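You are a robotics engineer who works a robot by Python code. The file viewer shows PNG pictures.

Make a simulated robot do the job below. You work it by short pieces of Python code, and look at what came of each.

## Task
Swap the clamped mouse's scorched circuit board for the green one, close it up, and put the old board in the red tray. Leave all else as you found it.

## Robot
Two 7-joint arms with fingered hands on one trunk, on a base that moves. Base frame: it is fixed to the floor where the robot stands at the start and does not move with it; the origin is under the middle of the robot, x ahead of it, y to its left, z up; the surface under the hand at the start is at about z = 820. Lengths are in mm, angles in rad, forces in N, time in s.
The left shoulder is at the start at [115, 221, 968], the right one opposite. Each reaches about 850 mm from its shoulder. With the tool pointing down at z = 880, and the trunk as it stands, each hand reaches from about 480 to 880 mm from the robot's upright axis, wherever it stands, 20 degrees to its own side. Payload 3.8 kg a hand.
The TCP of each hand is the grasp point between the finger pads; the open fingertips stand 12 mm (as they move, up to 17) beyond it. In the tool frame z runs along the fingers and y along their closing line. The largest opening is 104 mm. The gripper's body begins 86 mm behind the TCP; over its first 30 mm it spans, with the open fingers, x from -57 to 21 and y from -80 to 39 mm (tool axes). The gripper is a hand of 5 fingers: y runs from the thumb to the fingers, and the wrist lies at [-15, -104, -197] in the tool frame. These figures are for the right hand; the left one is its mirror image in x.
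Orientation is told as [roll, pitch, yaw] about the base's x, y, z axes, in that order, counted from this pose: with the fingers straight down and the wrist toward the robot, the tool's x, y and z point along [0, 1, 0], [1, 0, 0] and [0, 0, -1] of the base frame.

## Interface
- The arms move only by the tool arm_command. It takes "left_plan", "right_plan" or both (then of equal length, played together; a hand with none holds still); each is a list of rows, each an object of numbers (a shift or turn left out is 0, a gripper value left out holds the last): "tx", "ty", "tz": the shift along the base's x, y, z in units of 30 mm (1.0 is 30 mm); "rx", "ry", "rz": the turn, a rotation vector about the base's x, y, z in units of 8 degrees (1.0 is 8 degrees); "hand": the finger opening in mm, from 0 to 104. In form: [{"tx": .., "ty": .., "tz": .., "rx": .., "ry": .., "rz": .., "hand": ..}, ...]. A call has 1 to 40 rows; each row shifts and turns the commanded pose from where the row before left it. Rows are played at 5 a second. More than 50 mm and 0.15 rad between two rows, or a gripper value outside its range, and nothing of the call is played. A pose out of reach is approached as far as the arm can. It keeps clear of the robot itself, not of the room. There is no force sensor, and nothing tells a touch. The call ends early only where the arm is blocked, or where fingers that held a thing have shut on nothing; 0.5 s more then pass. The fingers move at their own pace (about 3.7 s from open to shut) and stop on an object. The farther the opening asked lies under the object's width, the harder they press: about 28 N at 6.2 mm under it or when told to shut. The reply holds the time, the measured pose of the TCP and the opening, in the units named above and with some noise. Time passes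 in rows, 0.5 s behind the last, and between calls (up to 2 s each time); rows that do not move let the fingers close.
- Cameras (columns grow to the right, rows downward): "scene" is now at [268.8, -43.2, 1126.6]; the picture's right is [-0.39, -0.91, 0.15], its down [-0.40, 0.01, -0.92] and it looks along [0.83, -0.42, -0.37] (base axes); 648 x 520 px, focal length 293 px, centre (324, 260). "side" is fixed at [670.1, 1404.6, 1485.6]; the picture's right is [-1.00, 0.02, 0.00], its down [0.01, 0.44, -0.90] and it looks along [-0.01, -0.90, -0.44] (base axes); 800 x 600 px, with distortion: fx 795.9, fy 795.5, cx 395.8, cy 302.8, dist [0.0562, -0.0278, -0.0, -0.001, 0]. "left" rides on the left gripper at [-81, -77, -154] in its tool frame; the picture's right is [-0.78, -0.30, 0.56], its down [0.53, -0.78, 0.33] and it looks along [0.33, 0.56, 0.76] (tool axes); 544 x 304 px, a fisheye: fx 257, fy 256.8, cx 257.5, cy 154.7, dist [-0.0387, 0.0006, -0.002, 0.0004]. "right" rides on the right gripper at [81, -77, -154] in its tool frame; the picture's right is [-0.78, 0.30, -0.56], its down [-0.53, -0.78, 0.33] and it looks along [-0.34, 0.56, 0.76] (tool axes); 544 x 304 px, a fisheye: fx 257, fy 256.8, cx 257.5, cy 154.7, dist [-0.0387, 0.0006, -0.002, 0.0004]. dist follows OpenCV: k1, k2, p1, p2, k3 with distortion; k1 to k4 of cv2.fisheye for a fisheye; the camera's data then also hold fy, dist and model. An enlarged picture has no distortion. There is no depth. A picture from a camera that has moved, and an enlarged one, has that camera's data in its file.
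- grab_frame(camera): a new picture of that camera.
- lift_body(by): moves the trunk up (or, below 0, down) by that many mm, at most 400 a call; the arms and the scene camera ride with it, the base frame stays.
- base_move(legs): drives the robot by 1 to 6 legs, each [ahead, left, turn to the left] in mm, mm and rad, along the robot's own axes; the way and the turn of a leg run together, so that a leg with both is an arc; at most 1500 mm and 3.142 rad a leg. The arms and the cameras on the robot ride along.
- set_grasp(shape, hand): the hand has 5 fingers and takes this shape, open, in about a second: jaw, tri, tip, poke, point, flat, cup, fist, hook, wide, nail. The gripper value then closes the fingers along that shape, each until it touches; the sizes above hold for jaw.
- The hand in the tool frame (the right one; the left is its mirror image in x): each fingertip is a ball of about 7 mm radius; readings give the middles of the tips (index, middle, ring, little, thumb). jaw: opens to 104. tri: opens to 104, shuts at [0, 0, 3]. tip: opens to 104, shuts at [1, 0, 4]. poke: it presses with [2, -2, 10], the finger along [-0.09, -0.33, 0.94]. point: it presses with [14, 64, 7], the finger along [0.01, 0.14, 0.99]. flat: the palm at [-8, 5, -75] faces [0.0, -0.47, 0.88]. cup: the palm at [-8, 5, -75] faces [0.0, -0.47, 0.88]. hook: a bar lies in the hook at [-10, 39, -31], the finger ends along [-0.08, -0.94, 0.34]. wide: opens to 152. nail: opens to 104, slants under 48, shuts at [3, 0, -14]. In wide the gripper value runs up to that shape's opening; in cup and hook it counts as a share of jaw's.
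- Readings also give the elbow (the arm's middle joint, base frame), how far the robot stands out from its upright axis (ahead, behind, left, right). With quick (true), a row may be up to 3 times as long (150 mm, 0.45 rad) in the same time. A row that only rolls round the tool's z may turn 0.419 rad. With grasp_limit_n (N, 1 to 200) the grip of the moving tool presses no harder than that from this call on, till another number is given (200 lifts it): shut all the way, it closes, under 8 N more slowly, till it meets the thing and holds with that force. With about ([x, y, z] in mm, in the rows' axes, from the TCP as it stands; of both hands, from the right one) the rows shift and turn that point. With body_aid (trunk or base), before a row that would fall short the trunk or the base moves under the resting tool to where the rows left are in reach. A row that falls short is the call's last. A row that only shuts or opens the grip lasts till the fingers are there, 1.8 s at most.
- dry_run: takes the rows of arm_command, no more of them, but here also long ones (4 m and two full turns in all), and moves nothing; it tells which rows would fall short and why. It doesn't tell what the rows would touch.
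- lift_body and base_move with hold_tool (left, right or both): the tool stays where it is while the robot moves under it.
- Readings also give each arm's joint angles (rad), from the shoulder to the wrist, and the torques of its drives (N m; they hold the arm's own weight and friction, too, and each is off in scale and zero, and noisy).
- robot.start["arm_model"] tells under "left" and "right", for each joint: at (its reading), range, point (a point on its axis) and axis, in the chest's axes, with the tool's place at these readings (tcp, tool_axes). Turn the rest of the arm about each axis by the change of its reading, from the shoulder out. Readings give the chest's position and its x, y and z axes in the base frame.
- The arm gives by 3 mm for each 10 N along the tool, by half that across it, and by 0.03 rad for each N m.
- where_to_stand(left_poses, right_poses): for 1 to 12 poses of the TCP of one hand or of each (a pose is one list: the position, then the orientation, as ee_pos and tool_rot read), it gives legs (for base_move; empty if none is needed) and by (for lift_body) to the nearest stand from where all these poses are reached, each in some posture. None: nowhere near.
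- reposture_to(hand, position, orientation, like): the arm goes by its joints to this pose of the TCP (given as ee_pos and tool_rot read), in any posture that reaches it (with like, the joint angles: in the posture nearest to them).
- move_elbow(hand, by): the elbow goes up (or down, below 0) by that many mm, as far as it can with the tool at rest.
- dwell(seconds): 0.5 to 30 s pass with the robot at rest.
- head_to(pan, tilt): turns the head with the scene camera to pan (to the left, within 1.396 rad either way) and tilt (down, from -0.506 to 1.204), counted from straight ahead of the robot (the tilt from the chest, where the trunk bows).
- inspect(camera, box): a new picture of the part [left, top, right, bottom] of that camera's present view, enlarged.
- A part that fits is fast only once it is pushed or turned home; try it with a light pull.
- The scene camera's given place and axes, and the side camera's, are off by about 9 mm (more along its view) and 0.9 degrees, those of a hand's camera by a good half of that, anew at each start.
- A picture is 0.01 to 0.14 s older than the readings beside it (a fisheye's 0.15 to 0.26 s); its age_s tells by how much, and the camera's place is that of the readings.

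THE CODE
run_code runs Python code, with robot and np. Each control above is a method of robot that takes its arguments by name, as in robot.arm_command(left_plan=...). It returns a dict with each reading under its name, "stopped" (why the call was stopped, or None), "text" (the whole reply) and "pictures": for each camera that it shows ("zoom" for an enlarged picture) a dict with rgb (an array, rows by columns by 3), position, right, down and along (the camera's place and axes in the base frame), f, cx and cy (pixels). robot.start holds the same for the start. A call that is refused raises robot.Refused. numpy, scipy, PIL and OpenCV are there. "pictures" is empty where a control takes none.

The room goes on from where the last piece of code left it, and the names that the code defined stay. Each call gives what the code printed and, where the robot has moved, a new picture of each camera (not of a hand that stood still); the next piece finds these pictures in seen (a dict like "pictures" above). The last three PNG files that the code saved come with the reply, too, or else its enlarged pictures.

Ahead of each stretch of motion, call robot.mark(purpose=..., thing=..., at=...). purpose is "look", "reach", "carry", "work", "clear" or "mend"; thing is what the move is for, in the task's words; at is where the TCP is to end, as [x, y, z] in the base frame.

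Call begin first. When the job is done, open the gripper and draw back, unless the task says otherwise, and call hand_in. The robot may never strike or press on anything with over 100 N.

Request:
begin()

```text
The code runs in /workdir/runs/start0.
time_s: 0.0
left_ee_pos: [506.8, 101.8, 996.1]
left_tool_rot: [0.0, 0.001, 0.0]
left_width: 103.4
left_shape: jaw
left_fingertips: [[-6.6, 58.6, 2.9], [10.9, 58.8, 3.6], [28.0, 59.9, 0.5], [42.9, 56.9, -18.8], [0.3, -58.9, 1.6]]
left_joint angles: [1.993, 0.646, -0.89, 2.023, 1.237, -2.011, 1.138]
left_joint torques: [9.02, 1.14, 8.28, -0.3, -0.44, 0.1, -0.06]
left_elbow: [361.0, 375.7, 997.7]
right_ee_pos: [439.9, -232.9, 1009.9]
right_tool_rot: [0.0, 0.001, 0.0]
right_width: 103.7
right_shape: jaw
right_fingertips: [[6.0, 58.3, 3.2], [-10.5, 59.8, 3.9], [-27.1, 58.5, -0.4], [-43.1, 56.5, -18.9], [0.8, -58.4, 1.6]]
right_joint angles: [1.864, 1.101, -0.572, 2.236, -1.625, 2.011, -2.178]
right_joint torques: [12.01, 0.2, 4.35, -2.43, -0.44, -0.6, -0.05]
right_elbow: [262.8, -472.1, 981.2]
trunk travel left (down, up): [-74.0, 382.0]
robot x, y, heading: [-1.0, 0.8, 0.001]
stands out: [584.0, 323.0, 453.0, 553.0]
chest position: [77.3, -0.2, 982.1]
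chest axes: [[0.9288, 0.0, -0.3706], [0.0, 1.0, 0.0], [0.3706, 0.0, 0.9288]]
head pan, tilt: [-0.431, 0.031]
at 0 s; pictures: scene, right, left, side
```

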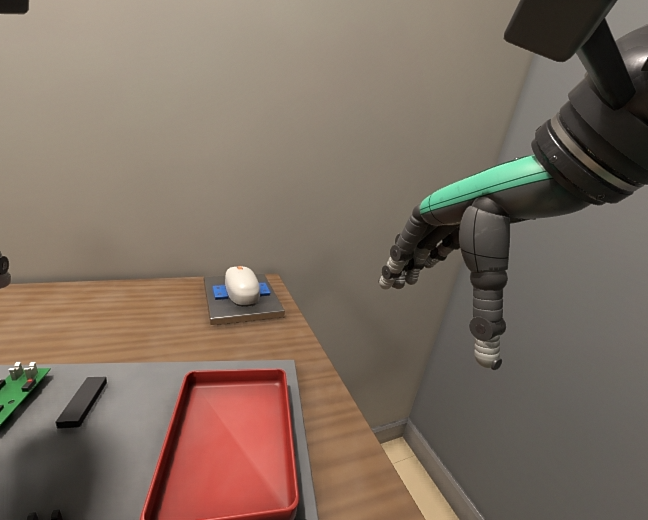

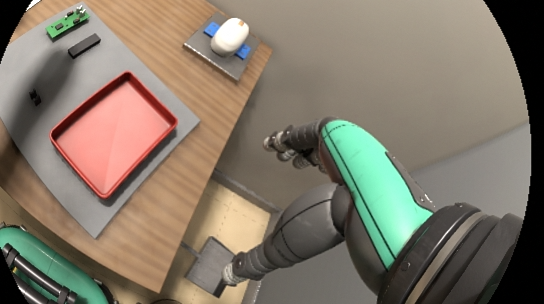

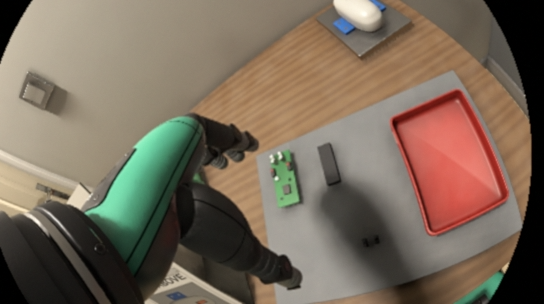

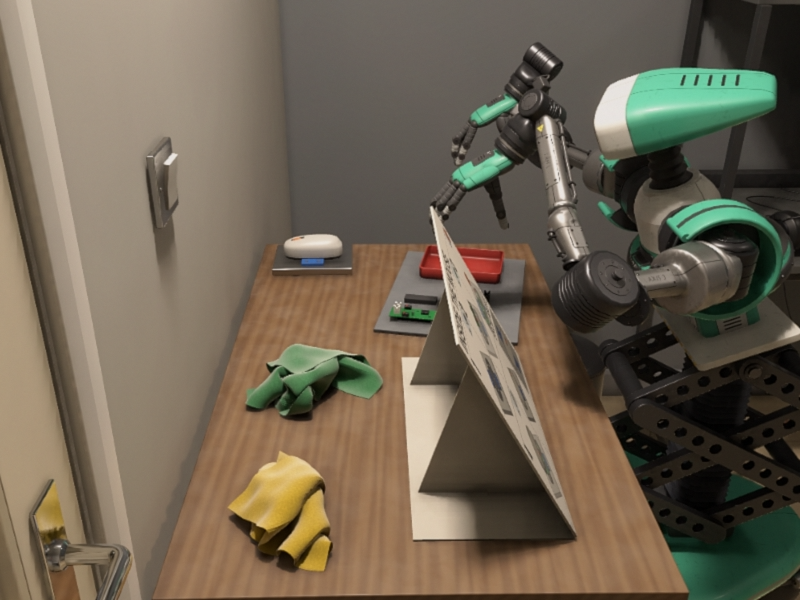

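```python
import json, cv2
from PIL import Image
print(robot.start.keys())
print(robot.start['arm_model'])
def save(p,name):
    Image.fromarray(p['rgb']).save(name)
r=robot.inspect(camera='scene',box=[190,245,300,335]); z=r['pictures']['zoom']; save(z,'a.png'); print({k:v for k,v in z.items() if k!='rgb'}, z['rgb'].shape)
r=robot.inspect(camera='side',box=[255,210,375,300]); z=r['pictures']['zoom']; save(z,'b.png')
r=robot.inspect(camera='left',box=[240,120,420,270]); z=r['pictures']['zoom']; save(z,'c.png')
```

```text
dict_keys(['stopped', 'text', 'time_s', 'left_ee_pos', 'left_tool_rot', 'left_width', 'left_shape', 'left_fingertips', 'left_joint angles', 'left_joint torques', 'left_elbow', 'right_ee_pos', 'right_tool_rot', 'right_width', 'right_shape', 'right_fingertips', 'right_joint angles', 'right_joint torques', 'right_elbow', 'trunk travel left (down, up)', 'robot x, y, heading', 'stands out', 'chest position', 'chest axes', 'head pan, tilt', 'pictures', 'arm_model'])
{'left': {'at': [1.99386, 0.64647, -0.89064, 2.02319, 1.23761, -2.0101, 1.13761], 'range': [[-1.15192, 2.96706], [-0.40143, 2.56563], [-2.56563, 2.56563], [0.03491, 2.51327], [-2.86234, 2.86234], [-2.00713, 2.00713], [-3.00197, 3.00197]], 'point': [[39.6, 152.1, 0.1], [39.6, 221.1, 0.1], [103.3, 273.9, 28.9], [257.1, 378.7, 118.6], [261.1, 300.5, 194.4], [224.0, 117.3, 316.1], [271.0, 117.3, 287.6]], 'axis': [[0.0, -1.0, 0.0], [-0.4109, 0.0, 0.9117], [-0.7277, -0.6024, -0.328], [0.6648, -0.502, -0.5532], [0.1664, 0.8215, -0.5454], [-0.4708, -0.4198, -0.7759], [-0.8549, 0.0, 0.5187]], 'slides': [False, False, False, False, False, False, False], 'tcp': [394.1, 102.3, 171.6], 'tool_axes': [[-0.0001, 1.0, -0.0001], [0.9288, 0.0001, 0.3706], [0.3706, -0.0001, -0.9288]]}, 'right': {'at': [1.86454, 1.102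, -0.57194, 2.23542, -1.62525, 2.00992, -2.17782], 'range': [[-1.15192, 2.96706], [-0.40143, 2.56563], [-2.56563, 2.56563], [0.03491, 2.51327], [-2.86234, 2.86234], [-2.00713, 2.00713], [-3.00197, 3.00197]], 'point': [[39.6, -152.0, 0.2], [39.6, -221.1, 0.2], [77.5, -299.2, 11.6], [172.3, -474.3, 66.4], [176.4, -412.7, 156.2], [155.3, -247.0, 304.0], [202.3, -247.0, 275.4]], 'axis': [[0.0, -1.0, 0.0], [0.2899, 0.0, -0.9571], [0.4324, -0.8921, 0.131], [-0.8748, -0.3799, 0.3007], [-0.0948, 0.7428, 0.6628], [-0.4269, 0.5712, -0.7011], [0.8543, 0.0004, -0.5198]], 'slides': [False, False, False, False, False, False, False], 'tcp': [325.2, -231.9, 159.3], 'tool_axes': [[0.0001, 1.0, 0.0009], [0.9292, -0.0004, 0.3695], [0.3695, 0.0008, -0.9292]]}}
{'position': array([ 268.8,  -43.2, 1126.6]), 'right': array([-0.3879, -0.9086,  0.1548]), 'down': array([-0.3976,  0.0135, -0.9174]), 'along': array([ 0.8315, -0.4174, -0.3665]), 'f': 1692.6, 'cx': 780.4, 'cy': 86.7, 'age_s': 0.095} (520, 648, 3)
at 0 s; pictures: a.png, b.png, c.png
```

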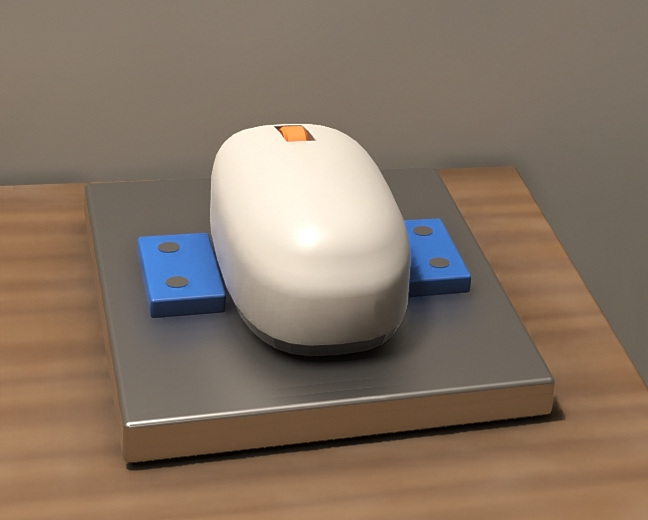

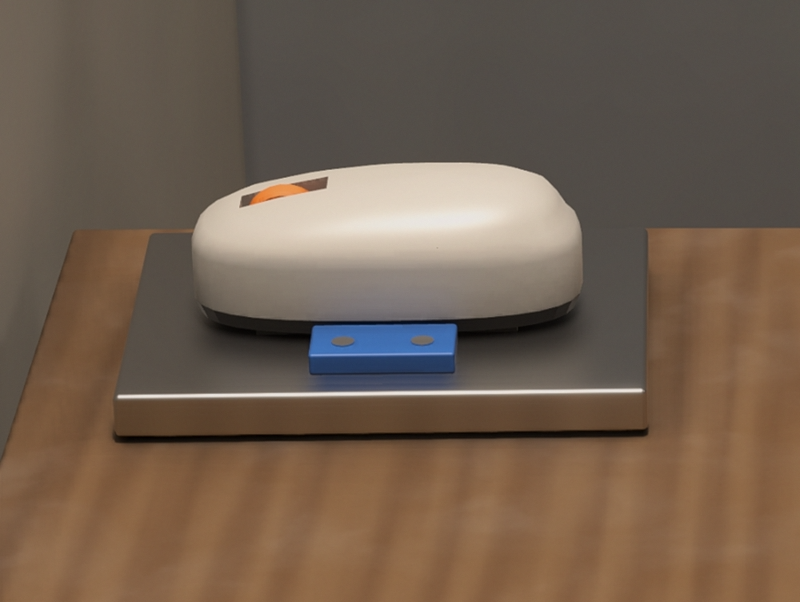

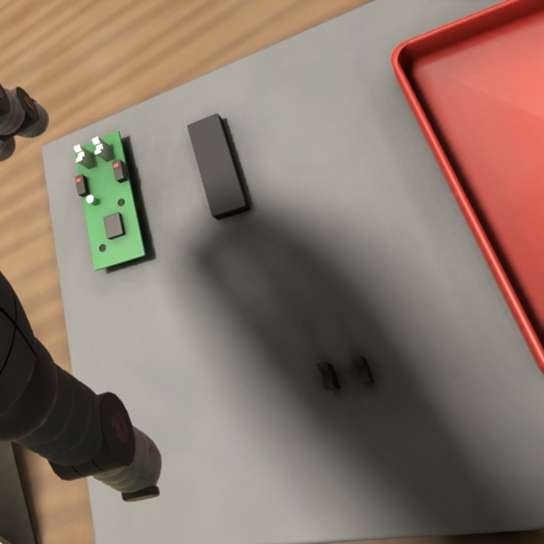

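```python
robot.mark(purpose='look',thing='instruction card',at=[506.8,101.8,996.1])
r=robot.head_to(pan=1.0,tilt=0.1)
print(r['text'])
```

```text
time_s: 1.9
left_ee_pos: [506.7, 101.8, 996.1]
left_tool_rot: [0.0, 0.001, 0.0]
left_width: 103.4
left_shape: jaw
left_fingertips: [[-6.6, 58.6, 2.9], [10.9, 58.8, 3.6], [28.0, 59.9, 0.5], [42.9, 56.9, -18.8], [0.3, -58.9, 1.6]]
left_joint angles: [1.993, 0.646, -0.89, 2.023, 1.237, -2.011, 1.138]
left_joint torques: [8.76, 1.11, 8.42, 0.19, -0.43, 0.15, -0.06]
left_elbow: [358.3, 380.4, 997.1]
right_ee_pos: [439.9, -232.9, 1009.9]
right_tool_rot: [0.0, 0.001, 0.0]
right_width: 103.7
right_shape: jaw
right_fingertips: [[6.0, 58.3, 3.2], [-10.5, 59.8, 3.9], [-27.1, 58.5, -0.4], [-43.1, 56.5, -18.9], [0.8, -58.4, 1.6]]
right_joint angles: [1.864, 1.101, -0.572, 2.236, -1.625, 2.011, -2.178]
right_joint torques: [12.04, 0.26, 4.24, -2.63, -0.43, -0.56, -0.09]
right_elbow: [262.8, -472.1, 981.2]
trunk travel left (down, up): [-74.0, 382.0]
robot x, y, heading: [-1.0, 0.8, 0.001]
stands out: [584.0, 323.0, 453.0, 553.0]
chest position: [77.3, -0.2, 982.1]
chest axes: [[0.9288, 0.0, -0.3706], [0.0, 1.0, 0.0], [0.3706, 0.0, 0.9288]]
head pan, tilt: [1.0, 0.098]
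at 2 s; pictures: scene, side
```

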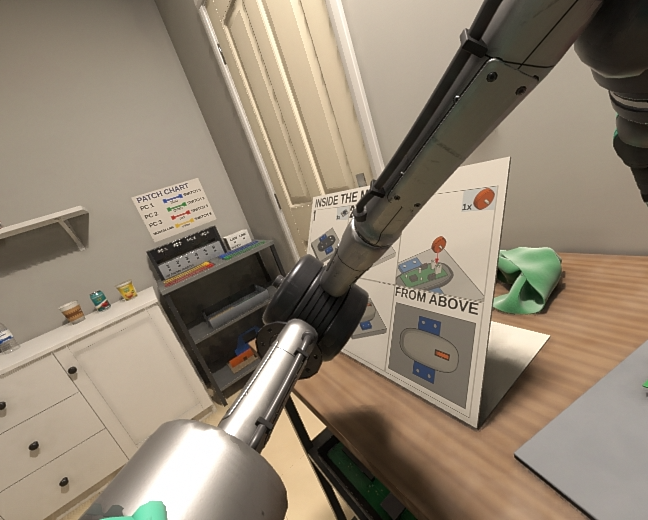

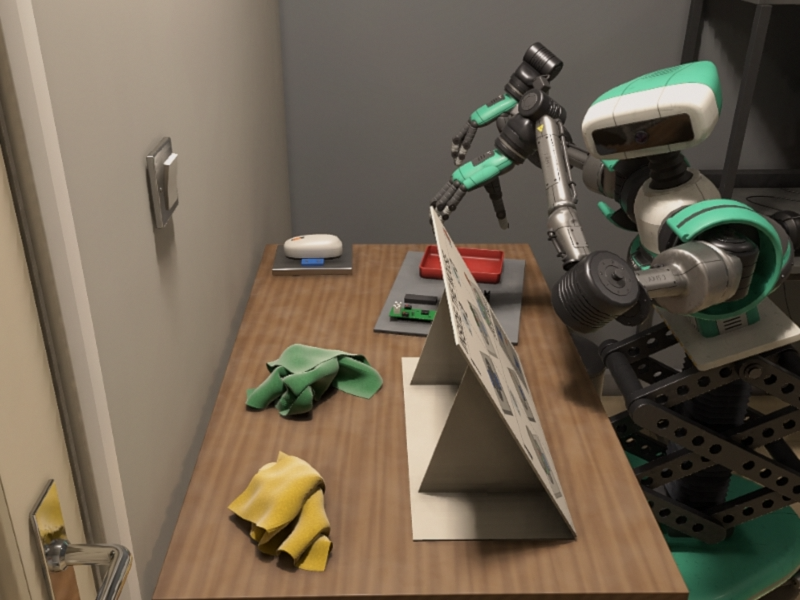

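```python
r=robot.inspect(camera='scene',box=[380,170,520,310]); z=r['pictures']['zoom']; save(z,'a.png')
r=robot.inspect(camera='scene',box=[295,180,405,360]); z=r['pictures']['zoom']; save(z,'b.png')
r=robot.inspect(camera='side',box=[420,200,600,550]); z=r['pictures']['zoom']; save(z,'c.png')
print({k:v for k,v in seen['scene'].items() if k!='rgb'})
print({k:v for k,v in seen['side'].items() if k!='rgb'})
print({k:v for k,v in robot.start['pictures']['left'].items() if k!='rgb'})
```

```text
{'position': array([ 231.4,   88.2, 1134.2]), 'right': array([ 0.7817, -0.54  , -0.312 ]), 'down': array([-0.418 , -0.0825, -0.9047]), 'along': array([ 0.4628,  0.8376, -0.2902]), 'f': 292.9, 'cx': 324.0, 'cy': 260.0, 'age_s': 0.086}
{'position': array([ 670.1, 1404.6, 1485.6]), 'right': array([-0.9999,  0.0156,  0.    ]), 'down': array([ 0.0069,  0.442 , -0.897 ]), 'along': array([-0.014 , -0.8969, -0.4421]), 'f': 795.9, 'cx': 395.8, 'cy': 302.8, 'fy': 795.5, 'dist': array([ 0.0562, -0.0278, -0.    , -0.001 ,  0.    ]), 'model': 'radial', 'age_s': 0.08}
{'position': array([ 430.9,   20.9, 1150.2]), 'right': array([-0.296 , -0.776 , -0.5571]), 'down': array([-0.7771,  0.5347, -0.3319]), 'along': array([ 0.5554,  0.3347, -0.7613]), 'f': 257.0, 'cx': 257.5, 'cy': 154.7, 'fy': 256.8, 'dist': array([-0.0387,  0.0006, -0.002 ,  0.0004]), 'model': 'fisheye', 'age_s': 0.229}
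at 2 s; pictures: a.png, b.png, c.png
```

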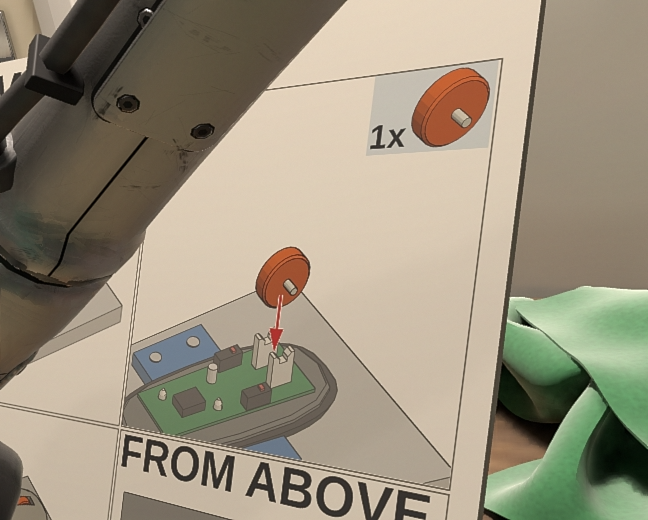

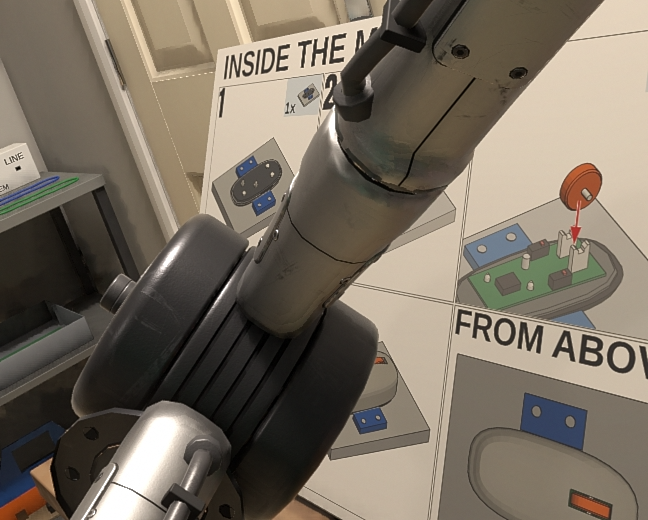

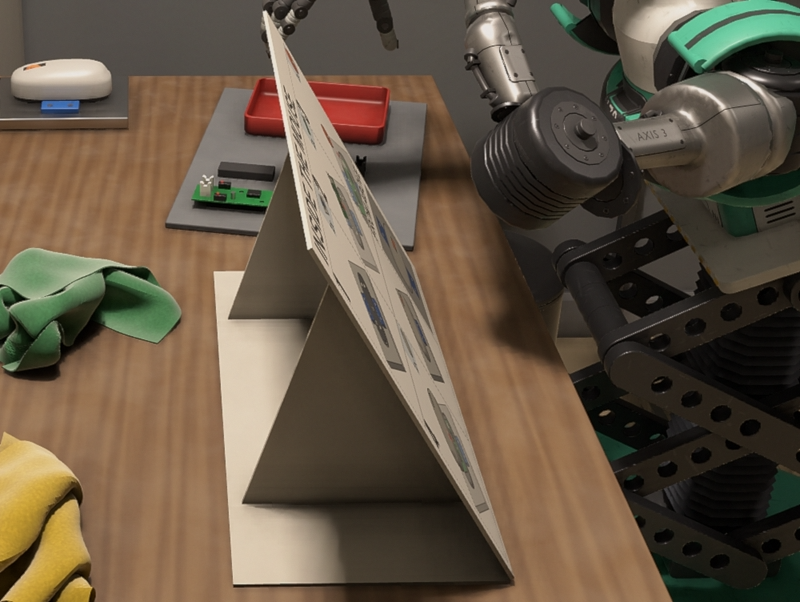

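```python
robot.mark(purpose='look',thing='instruction card',at=[506.8,101.8,996.1])
r=robot.move_elbow(hand='left',by=170)
print(r['text'])
r=robot.inspect(camera='scene',box=[290,150,520,430]); z=r['pictures']['zoom']; save(z,'a.png')
```

```text
time_s: 3.9
left_ee_pos: [506.6, 102.0, 995.8]
left_tool_rot: [0.0, 0.002, 0.0]
left_width: 103.4
left_shape: jaw
left_fingertips: [[-6.6, 58.6, 2.9], [10.9, 58.8, 3.6], [28.0, 59.9, 0.5], [42.9, 56.9, -18.8], [0.3, -58.9, 1.6]]
left_joint angles: [2.95, 0.771, -1.941, 2.025, 1.751, -1.358, 1.187]
left_joint torques: [6.24, -0.75, 8.25, -4.18, -0.58, 0.01, 0.02]
left_elbow: [248.9, 407.2, 1155.3]
right_ee_pos: [439.8, -232.4, 1008.4]
right_tool_rot: [-0.002, 0.001, 0.0]
right_width: 103.7
right_shape: jaw
right_fingertips: [[6.0, 58.3, 3.2], [-10.5, 59.8, 3.9], [-27.1, 58.5, -0.4], [-43.1, 56.5, -18.9], [0.8, -58.4, 1.6]]
right_joint angles: [1.864, 1.108, -0.581, 2.238, -1.625, 2.002, -2.178]
right_joint torques: [12.78, 0.12, 4.95, -2.19, -0.4, -0.48, -0.07]
right_elbow: [260.0, -478.3, 980.3]
trunk travel left (down, up): [-74.0, 382.0]
robot x, y, heading: [-1.0, 0.8, 0.001]
stands out: [584.0, 323.0, 475.0, 553.0]
chest position: [77.9, 0.5, 984.1]
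chest axes: [[0.9292, 0.0, -0.3695], [0.0, 1.0, -0.0001], [0.3695, 0.0001, 0.9292]]
head pan, tilt: [1.0, 0.098]
at 4 s; pictures: scene, side, a.png
```

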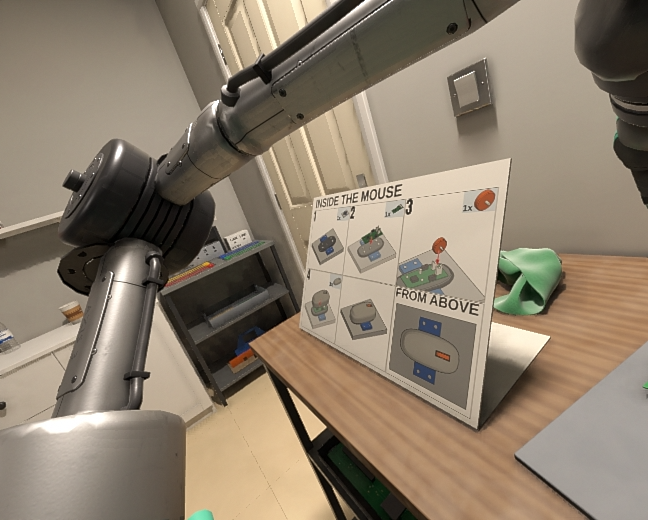

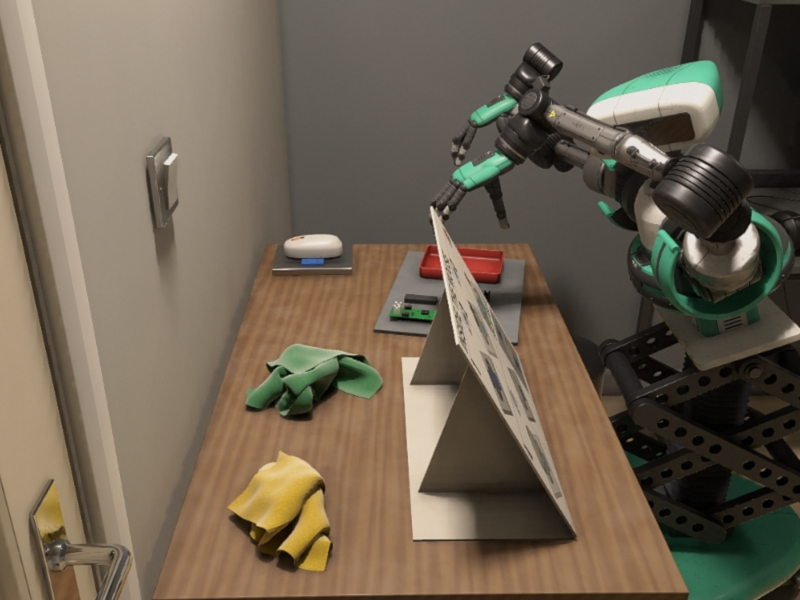

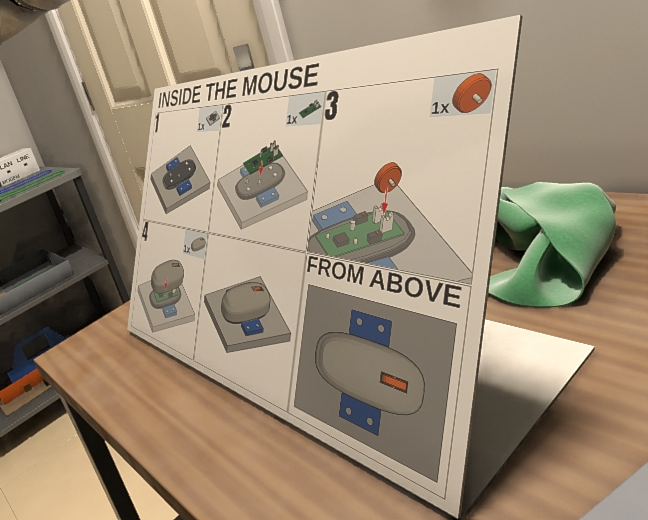

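```python
r=robot.inspect(camera='scene',box=[305,200,410,285]); z=r['pictures']['zoom']; Image.fromarray(z['rgb']).resize((1296,1040),Image.LANCZOS).save('a.png')
r=robot.inspect(camera='scene',box=[295,262,400,347]); z=r['pictures']['zoom']; Image.fromarray(z['rgb']).resize((1296,1040),Image.LANCZOS).save('b.png')
r=robot.inspect(camera='scene',box=[385,220,490,305]); z=r['pictures']['zoom']; Image.fromarray(z['rgb']).resize((1296,1040),Image.LANCZOS).save('c.png')
```

```text
at 4 s; pictures: a.png, b.png, c.png
```

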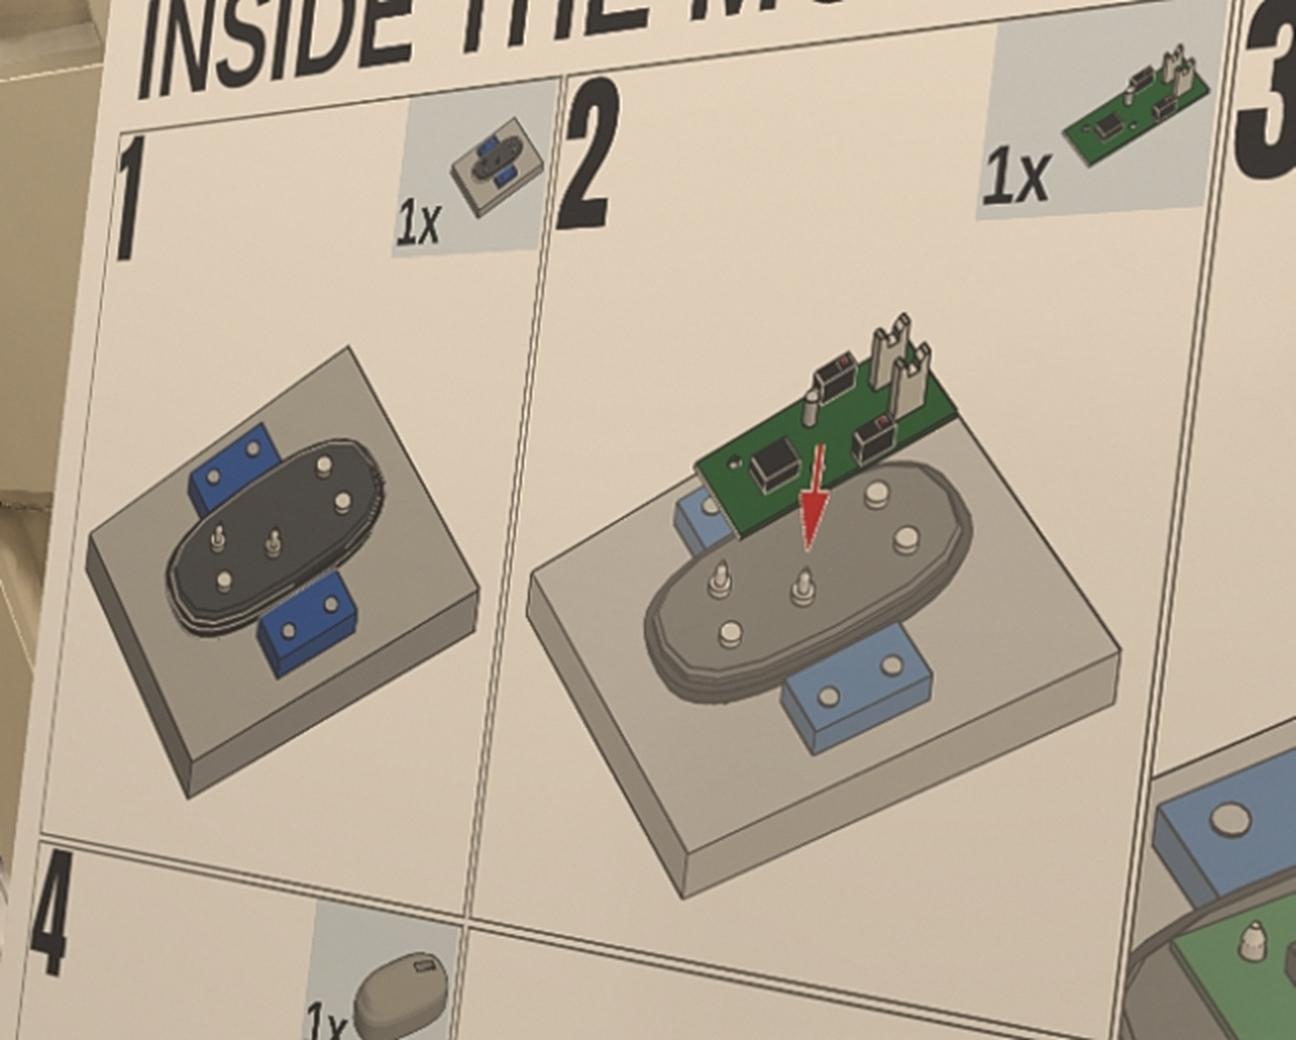

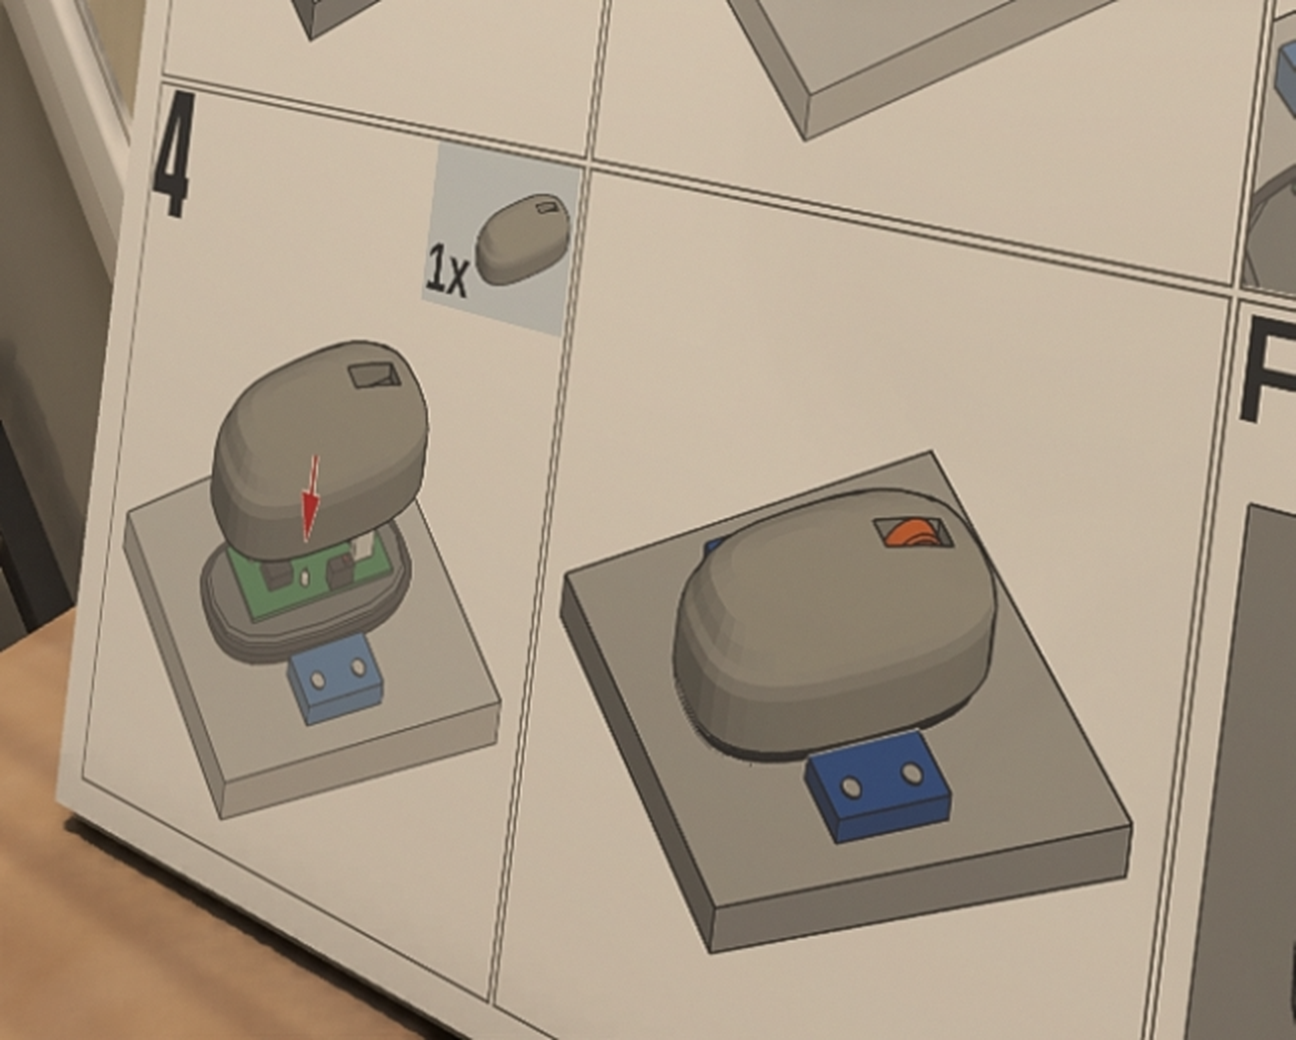

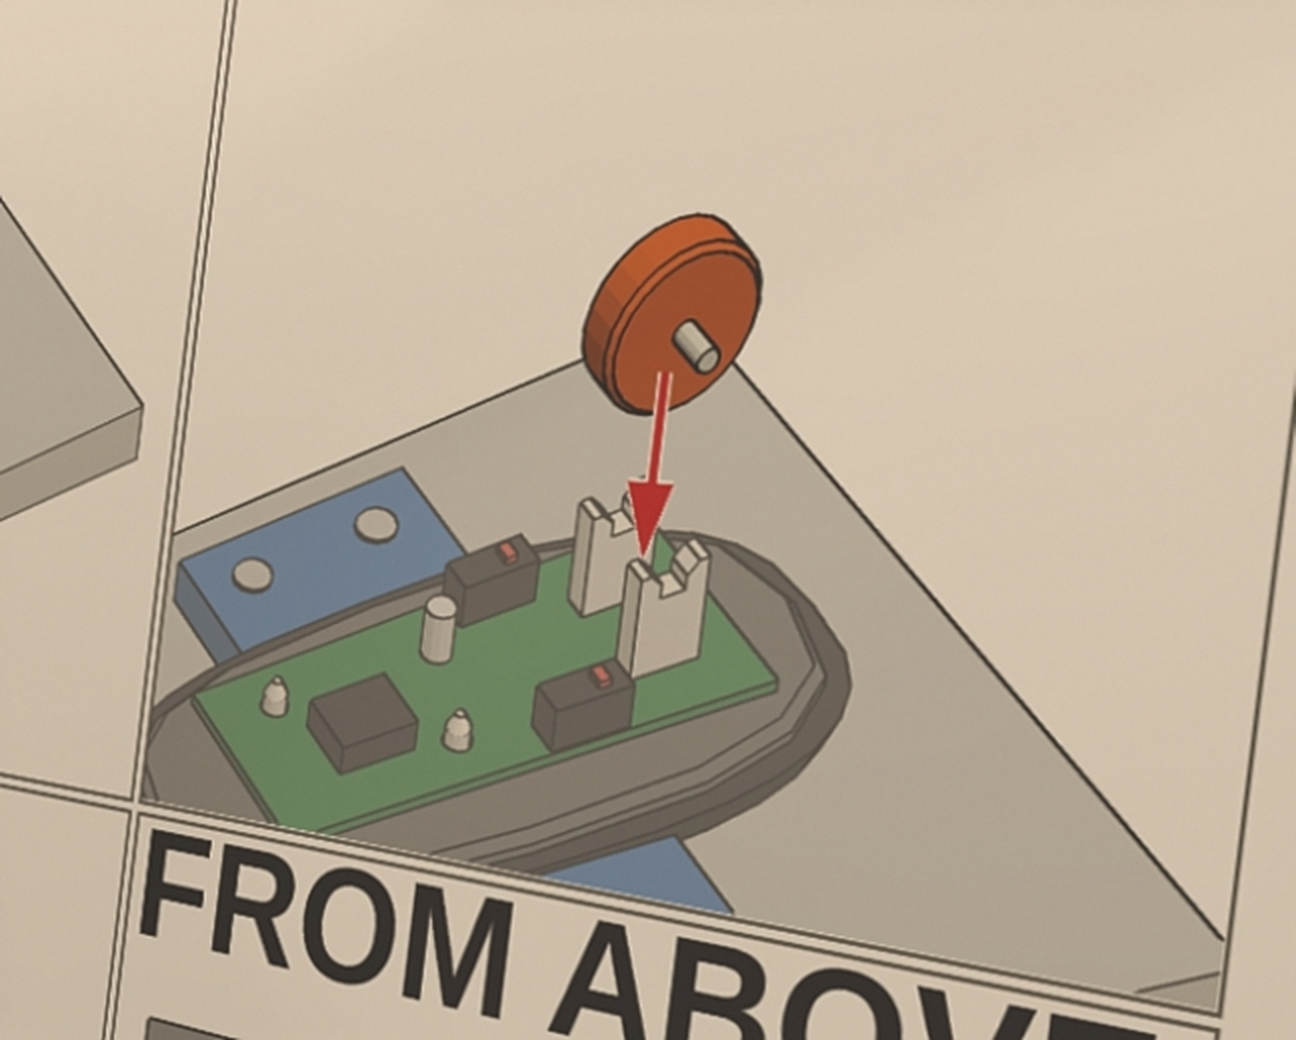

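```python
robot.mark(purpose='look',thing='green board and mouse',at=[506.8,101.8,996.1])
r=robot.head_to(pan=-0.05,tilt=0.3)
print(r['text'])
print({k:v for k,v in r['pictures']['scene'].items() if k!='rgb'})
```

```text
time_s: 5.6
left_ee_pos: [506.5, 101.9, 996.2]
left_tool_rot: [0.0, 0.001, 0.0]
left_width: 103.4
left_shape: jaw
left_fingertips: [[-6.6, 58.6, 2.9], [10.9, 58.8, 3.6], [28.0, 59.9, 0.5], [42.9, 56.9, -18.8], [0.3, -58.9, 1.6]]
left_joint angles: [2.948, 0.771, -1.939, 2.025, 1.751, -1.36, 1.187]
left_joint torques: [7.11, -1.08, 7.8, -4.25, -0.5, 0.13, -0.03]
left_elbow: [249.6, 404.6, 1153.9]
right_ee_pos: [438.3, -231.6, 1009.4]
right_tool_rot: [0.0, 0.001, 0.0]
right_width: 103.7
right_shape: jaw
right_fingertips: [[6.0, 58.3, 3.2], [-10.5, 59.8, 3.9], [-27.1, 58.5, -0.4], [-43.1, 56.5, -18.9], [0.8, -58.4, 1.6]]
right_joint angles: [1.868, 1.108, -0.579, 2.238, -1.621, 2.004, -2.178]
right_joint torques: [11.95, 0.24, 4.47, -2.18, -0.45, -0.53, -0.08]
right_elbow: [262.6, -476.4, 982.1]
trunk travel left (down, up): [-74.0, 382.0]
robot x, y, heading: [-1.0, 0.8, 0.001]
stands out: [584.0, 323.0, 475.0, 553.0]
chest position: [77.9, 0.4, 984.2]
chest axes: [[0.9293, 0.0, -0.3694], [0.0, 1.0, 0.0], [0.3694, 0.0, 0.9293]]
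head pan, tilt: [-0.049, 0.298]
Traceback (most recent call last):
  File "code6", line 5, in <module>
    print({k:v for k,v in r['pictures']['scene'].items() if k!='rgb'})
                          ~~~~~~~~~~~~~^^^^^^^^^
KeyError: 'scene'
at 6 s; pictures: scene, side
```

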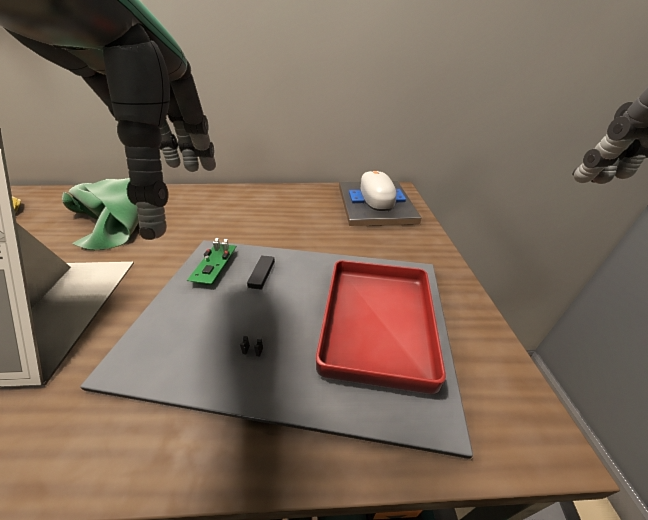

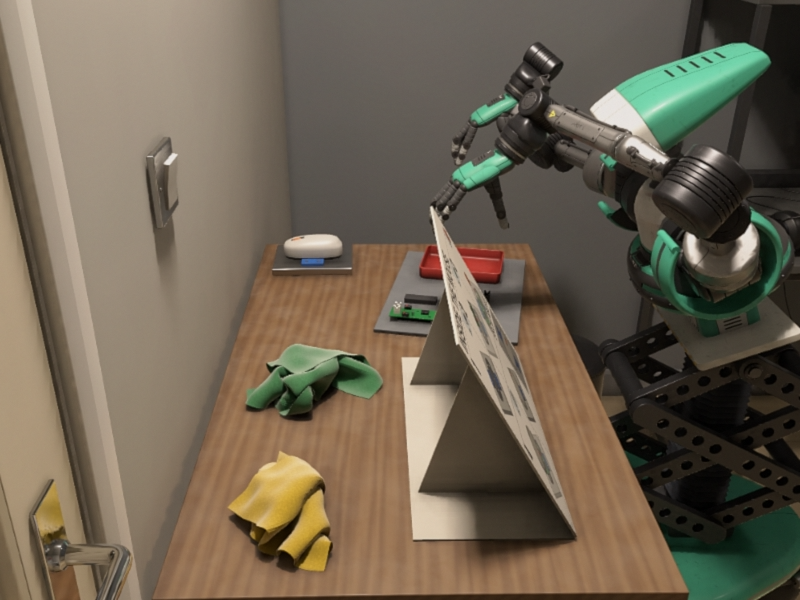

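```python
from scipy.spatial.transform import Rotation as Rot
from PIL import ImageDraw
import pickle
np.set_printoptions(precision=2,suppress=True,linewidth=160)
P={}
R0=np.array([[0,1,0],[1,0,0],[0,0,-1.]]).T
def Rtool(rpy): return Rot.from_euler('xyz',rpy).as_matrix()@R0
def rpy_of(R): return Rot.from_matrix(R@R0.T).as_euler('xyz')
def snap(name,cam,box=None):
    if box is None:
        r=robot.grab_frame(camera=cam); z=r['pictures'][cam]
    else:
        r=robot.inspect(camera=cam,box=[int(round(b)) for b in box]); z=r['pictures']['zoom']
    z=dict(z); z['cam']=cam; z['read']={k:v for k,v in r.items() if k not in('pictures','text')}
    P[name]=z
    return z
def show(name,fn,crop=None,scale=2,grid=None,pts=None,gamma=1.0):
    z=P[name] if isinstance(name,str) else name
    a=z['rgb']
    if gamma!=1: a=(255*(a/255.)**gamma).astype(np.uint8)
    im=Image.fromarray(a)
    if crop is None: crop=(0,0,im.width,im.height)
    im=im.crop(crop).resize((int((crop[2]-crop[0])*scale),int((crop[3]-crop[1])*scale)),Image.BICUBIC)
    d=ImageDraw.Draw(im)
    if grid:
        for x in range((crop[0]//grid+1)*grid,crop[2],grid):
            X=(x-crop[0])*scale; d.line([X,0,X,8],fill=(255,255,0)); d.text((X+2,8),str(x),fill=(255,255,0))
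        for y in range((crop[1]//grid+1)*grid,crop[3],grid):
            Y=(y-crop[1])*scale; d.line([0,Y,8,Y],fill=(255,255,0)); d.text((10,Y-4),str(y),fill=(255,255,0))
    if pts is not None:
        for p in pts:
            X,Y=(p[0]-crop[0])*scale,(p[1]-crop[1])*scale
            d.ellipse([X-2,Y-2,X+2,Y+2],outline=(255,0,255))
    im.save(fn)
def ray(z,uv):
    z=P[z] if isinstance(z,str) else z
    x=(uv[0]-z['cx'])/z['f']; y=(uv[1]-z['cy'])/z.get('fy',z['f'])
    if z.get('model')=='fisheye':
        k=z['dist']; td=np.hypot(x,y); t=td
        for _ in range(20): t=td/(1+k[0]*t**2+k[1]*t**4+k[2]*t**6+k[3]*t**8)
        v=np.array([np.sin(t)*x/max(td,1e-9),np.sin(t)*y/max(td,1e-9),np.cos(t)])
    elif z.get('model')=='radial':
        q=cv2.undistortPoints(np.array([[[x,y]]],float),np.eye(3),np.array(z['dist'],float))[0,0]; v=np.array([q[0],q[1],1])
    else: v=np.array([x,y,1.])
    d=v[0]*z['right']+v[1]*z['down']+v[2]*z['along']
    return np.array(z['position'],float),d/np.linalg.norm(d)
def proj(z,X):
    z=P[z] if isinstance(z,str) else z
    X=np.atleast_2d(np.array(X,float))-z['position']
    v=X@np.array([z['right'],z['down'],z['along']]).T
    if z.get('model')=='fisheye':
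        k=z['dist']; r=np.hypot(v[:,0],v[:,1]); t=np.arctan2(r,v[:,2]); td=t*(1+k[0]*t**2+k[1]*t**4+k[2]*t**6+k[3]*t**8)
        xy=v[:,:2]*(td/np.maximum(r,1e-9))[:,None]
    elif z.get('model')=='radial':
        xy=cv2.projectPoints(v,np.zeros(3),np.zeros(3),np.eye(3),np.array(z['dist'],float))[0][:,0]
    else: xy=v[:,:2]/v[:,2:]
    o=np.c_[xy[:,0]*z['f']+z['cx'],xy[:,1]*z.get('fy',z['f'])+z['cy']]
    return o[0] if len(o)==1 else o
def onz(z,uv,h):
    o,d=ray(z,uv); return o+d*(h-o[2])/d[2]
def tri(*obs):
    A=np.zeros((3,3));b=np.zeros(3);L=[]
    for z,uv in obs:
        o,d=ray(z,uv);M=np.eye(3)-np.outer(d,d);A+=M;b+=M@o;L.append((o,M))
    X=np.linalg.solve(A,b)
    return X,np.array([np.linalg.norm(M@(X-o)) for o,M in L])
for c in ['scene','side','left','right']:
    z=snap(c+'0',c); print(c,{k:v for k,v in z.items() if k not in('rgb',)})
snap('s_board','scene',[175,215,283,302]); show('s_board','a.png')
snap('s_mouse','scene',[325,155,433,242]); show('s_mouse','b.png')
snap('s_rest','scene',[200,305,308,392]); show('s_rest','c.png',gamma=0.6)
```

```text
scene {'position': array([ 268.4,   -5.2, 1097.4]), 'right': array([-0.05, -1.  ,  0.02]), 'down': array([-0.63,  0.01, -0.78]), 'along': array([ 0.78, -0.05, -0.63]), 'f': 292.9, 'cx': 324.0, 'cy': 260.0, 'age_s': 0.095, 'cam': 'scene', 'read': {'stopped': None, 'taken': ''}}
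side {'position': array([ 670.1, 1404.6, 1485.6]), 'right': array([-1.  ,  0.02,  0.  ]), 'down': array([ 0.01,  0.44, -0.9 ]), 'along': array([-0.01, -0.9 , -0.44]), 'f': 795.9, 'cx': 395.8, 'cy': 302.8, 'fy': 795.5, 'dist': array([ 0.06, -0.03, -0.  , -0.  ,  0.  ]), 'model': 'radial', 'age_s': 0.089, 'cam': 'side', 'read': {'stopped': None, 'taken': ''}}
left {'position': array([ 430.7,   21.1, 1150.3]), 'right': array([-0.3 , -0.78, -0.56]), 'down': array([-0.78,  0.53, -0.33]), 'along': array([ 0.56,  0.33, -0.76]), 'f': 257.0, 'cx': 257.5, 'cy': 154.7, 'fy': 256.8, 'dist': array([-0.04,  0.  , -0.  ,  0.  ]), 'model': 'fisheye', 'age_s': 0.23, 'cam': 'left', 'read': {'stopped': None, 'taken': ''}}
right {'position': array([ 362.8, -150.5, 1164.1]), 'right': array([ 0.3 , -0.78,  0.55]), 'down': array([-0.78, -0.53, -0.33]), 'along': array([ 0.55, -0.33, -0.76]), 'f': 257.0, 'cx': 257.5, 'cy': 154.7, 'fy': 256.8, 'dist': array([-0.04,  0.  , -0.  ,  0.  ]), 'model': 'fisheye', 'age_s': 0.241, 'cam': 'right', 'read': {'stopped': None, 'taken': ''}}
at 6 s; pictures: a.png, b.png, c.png
```

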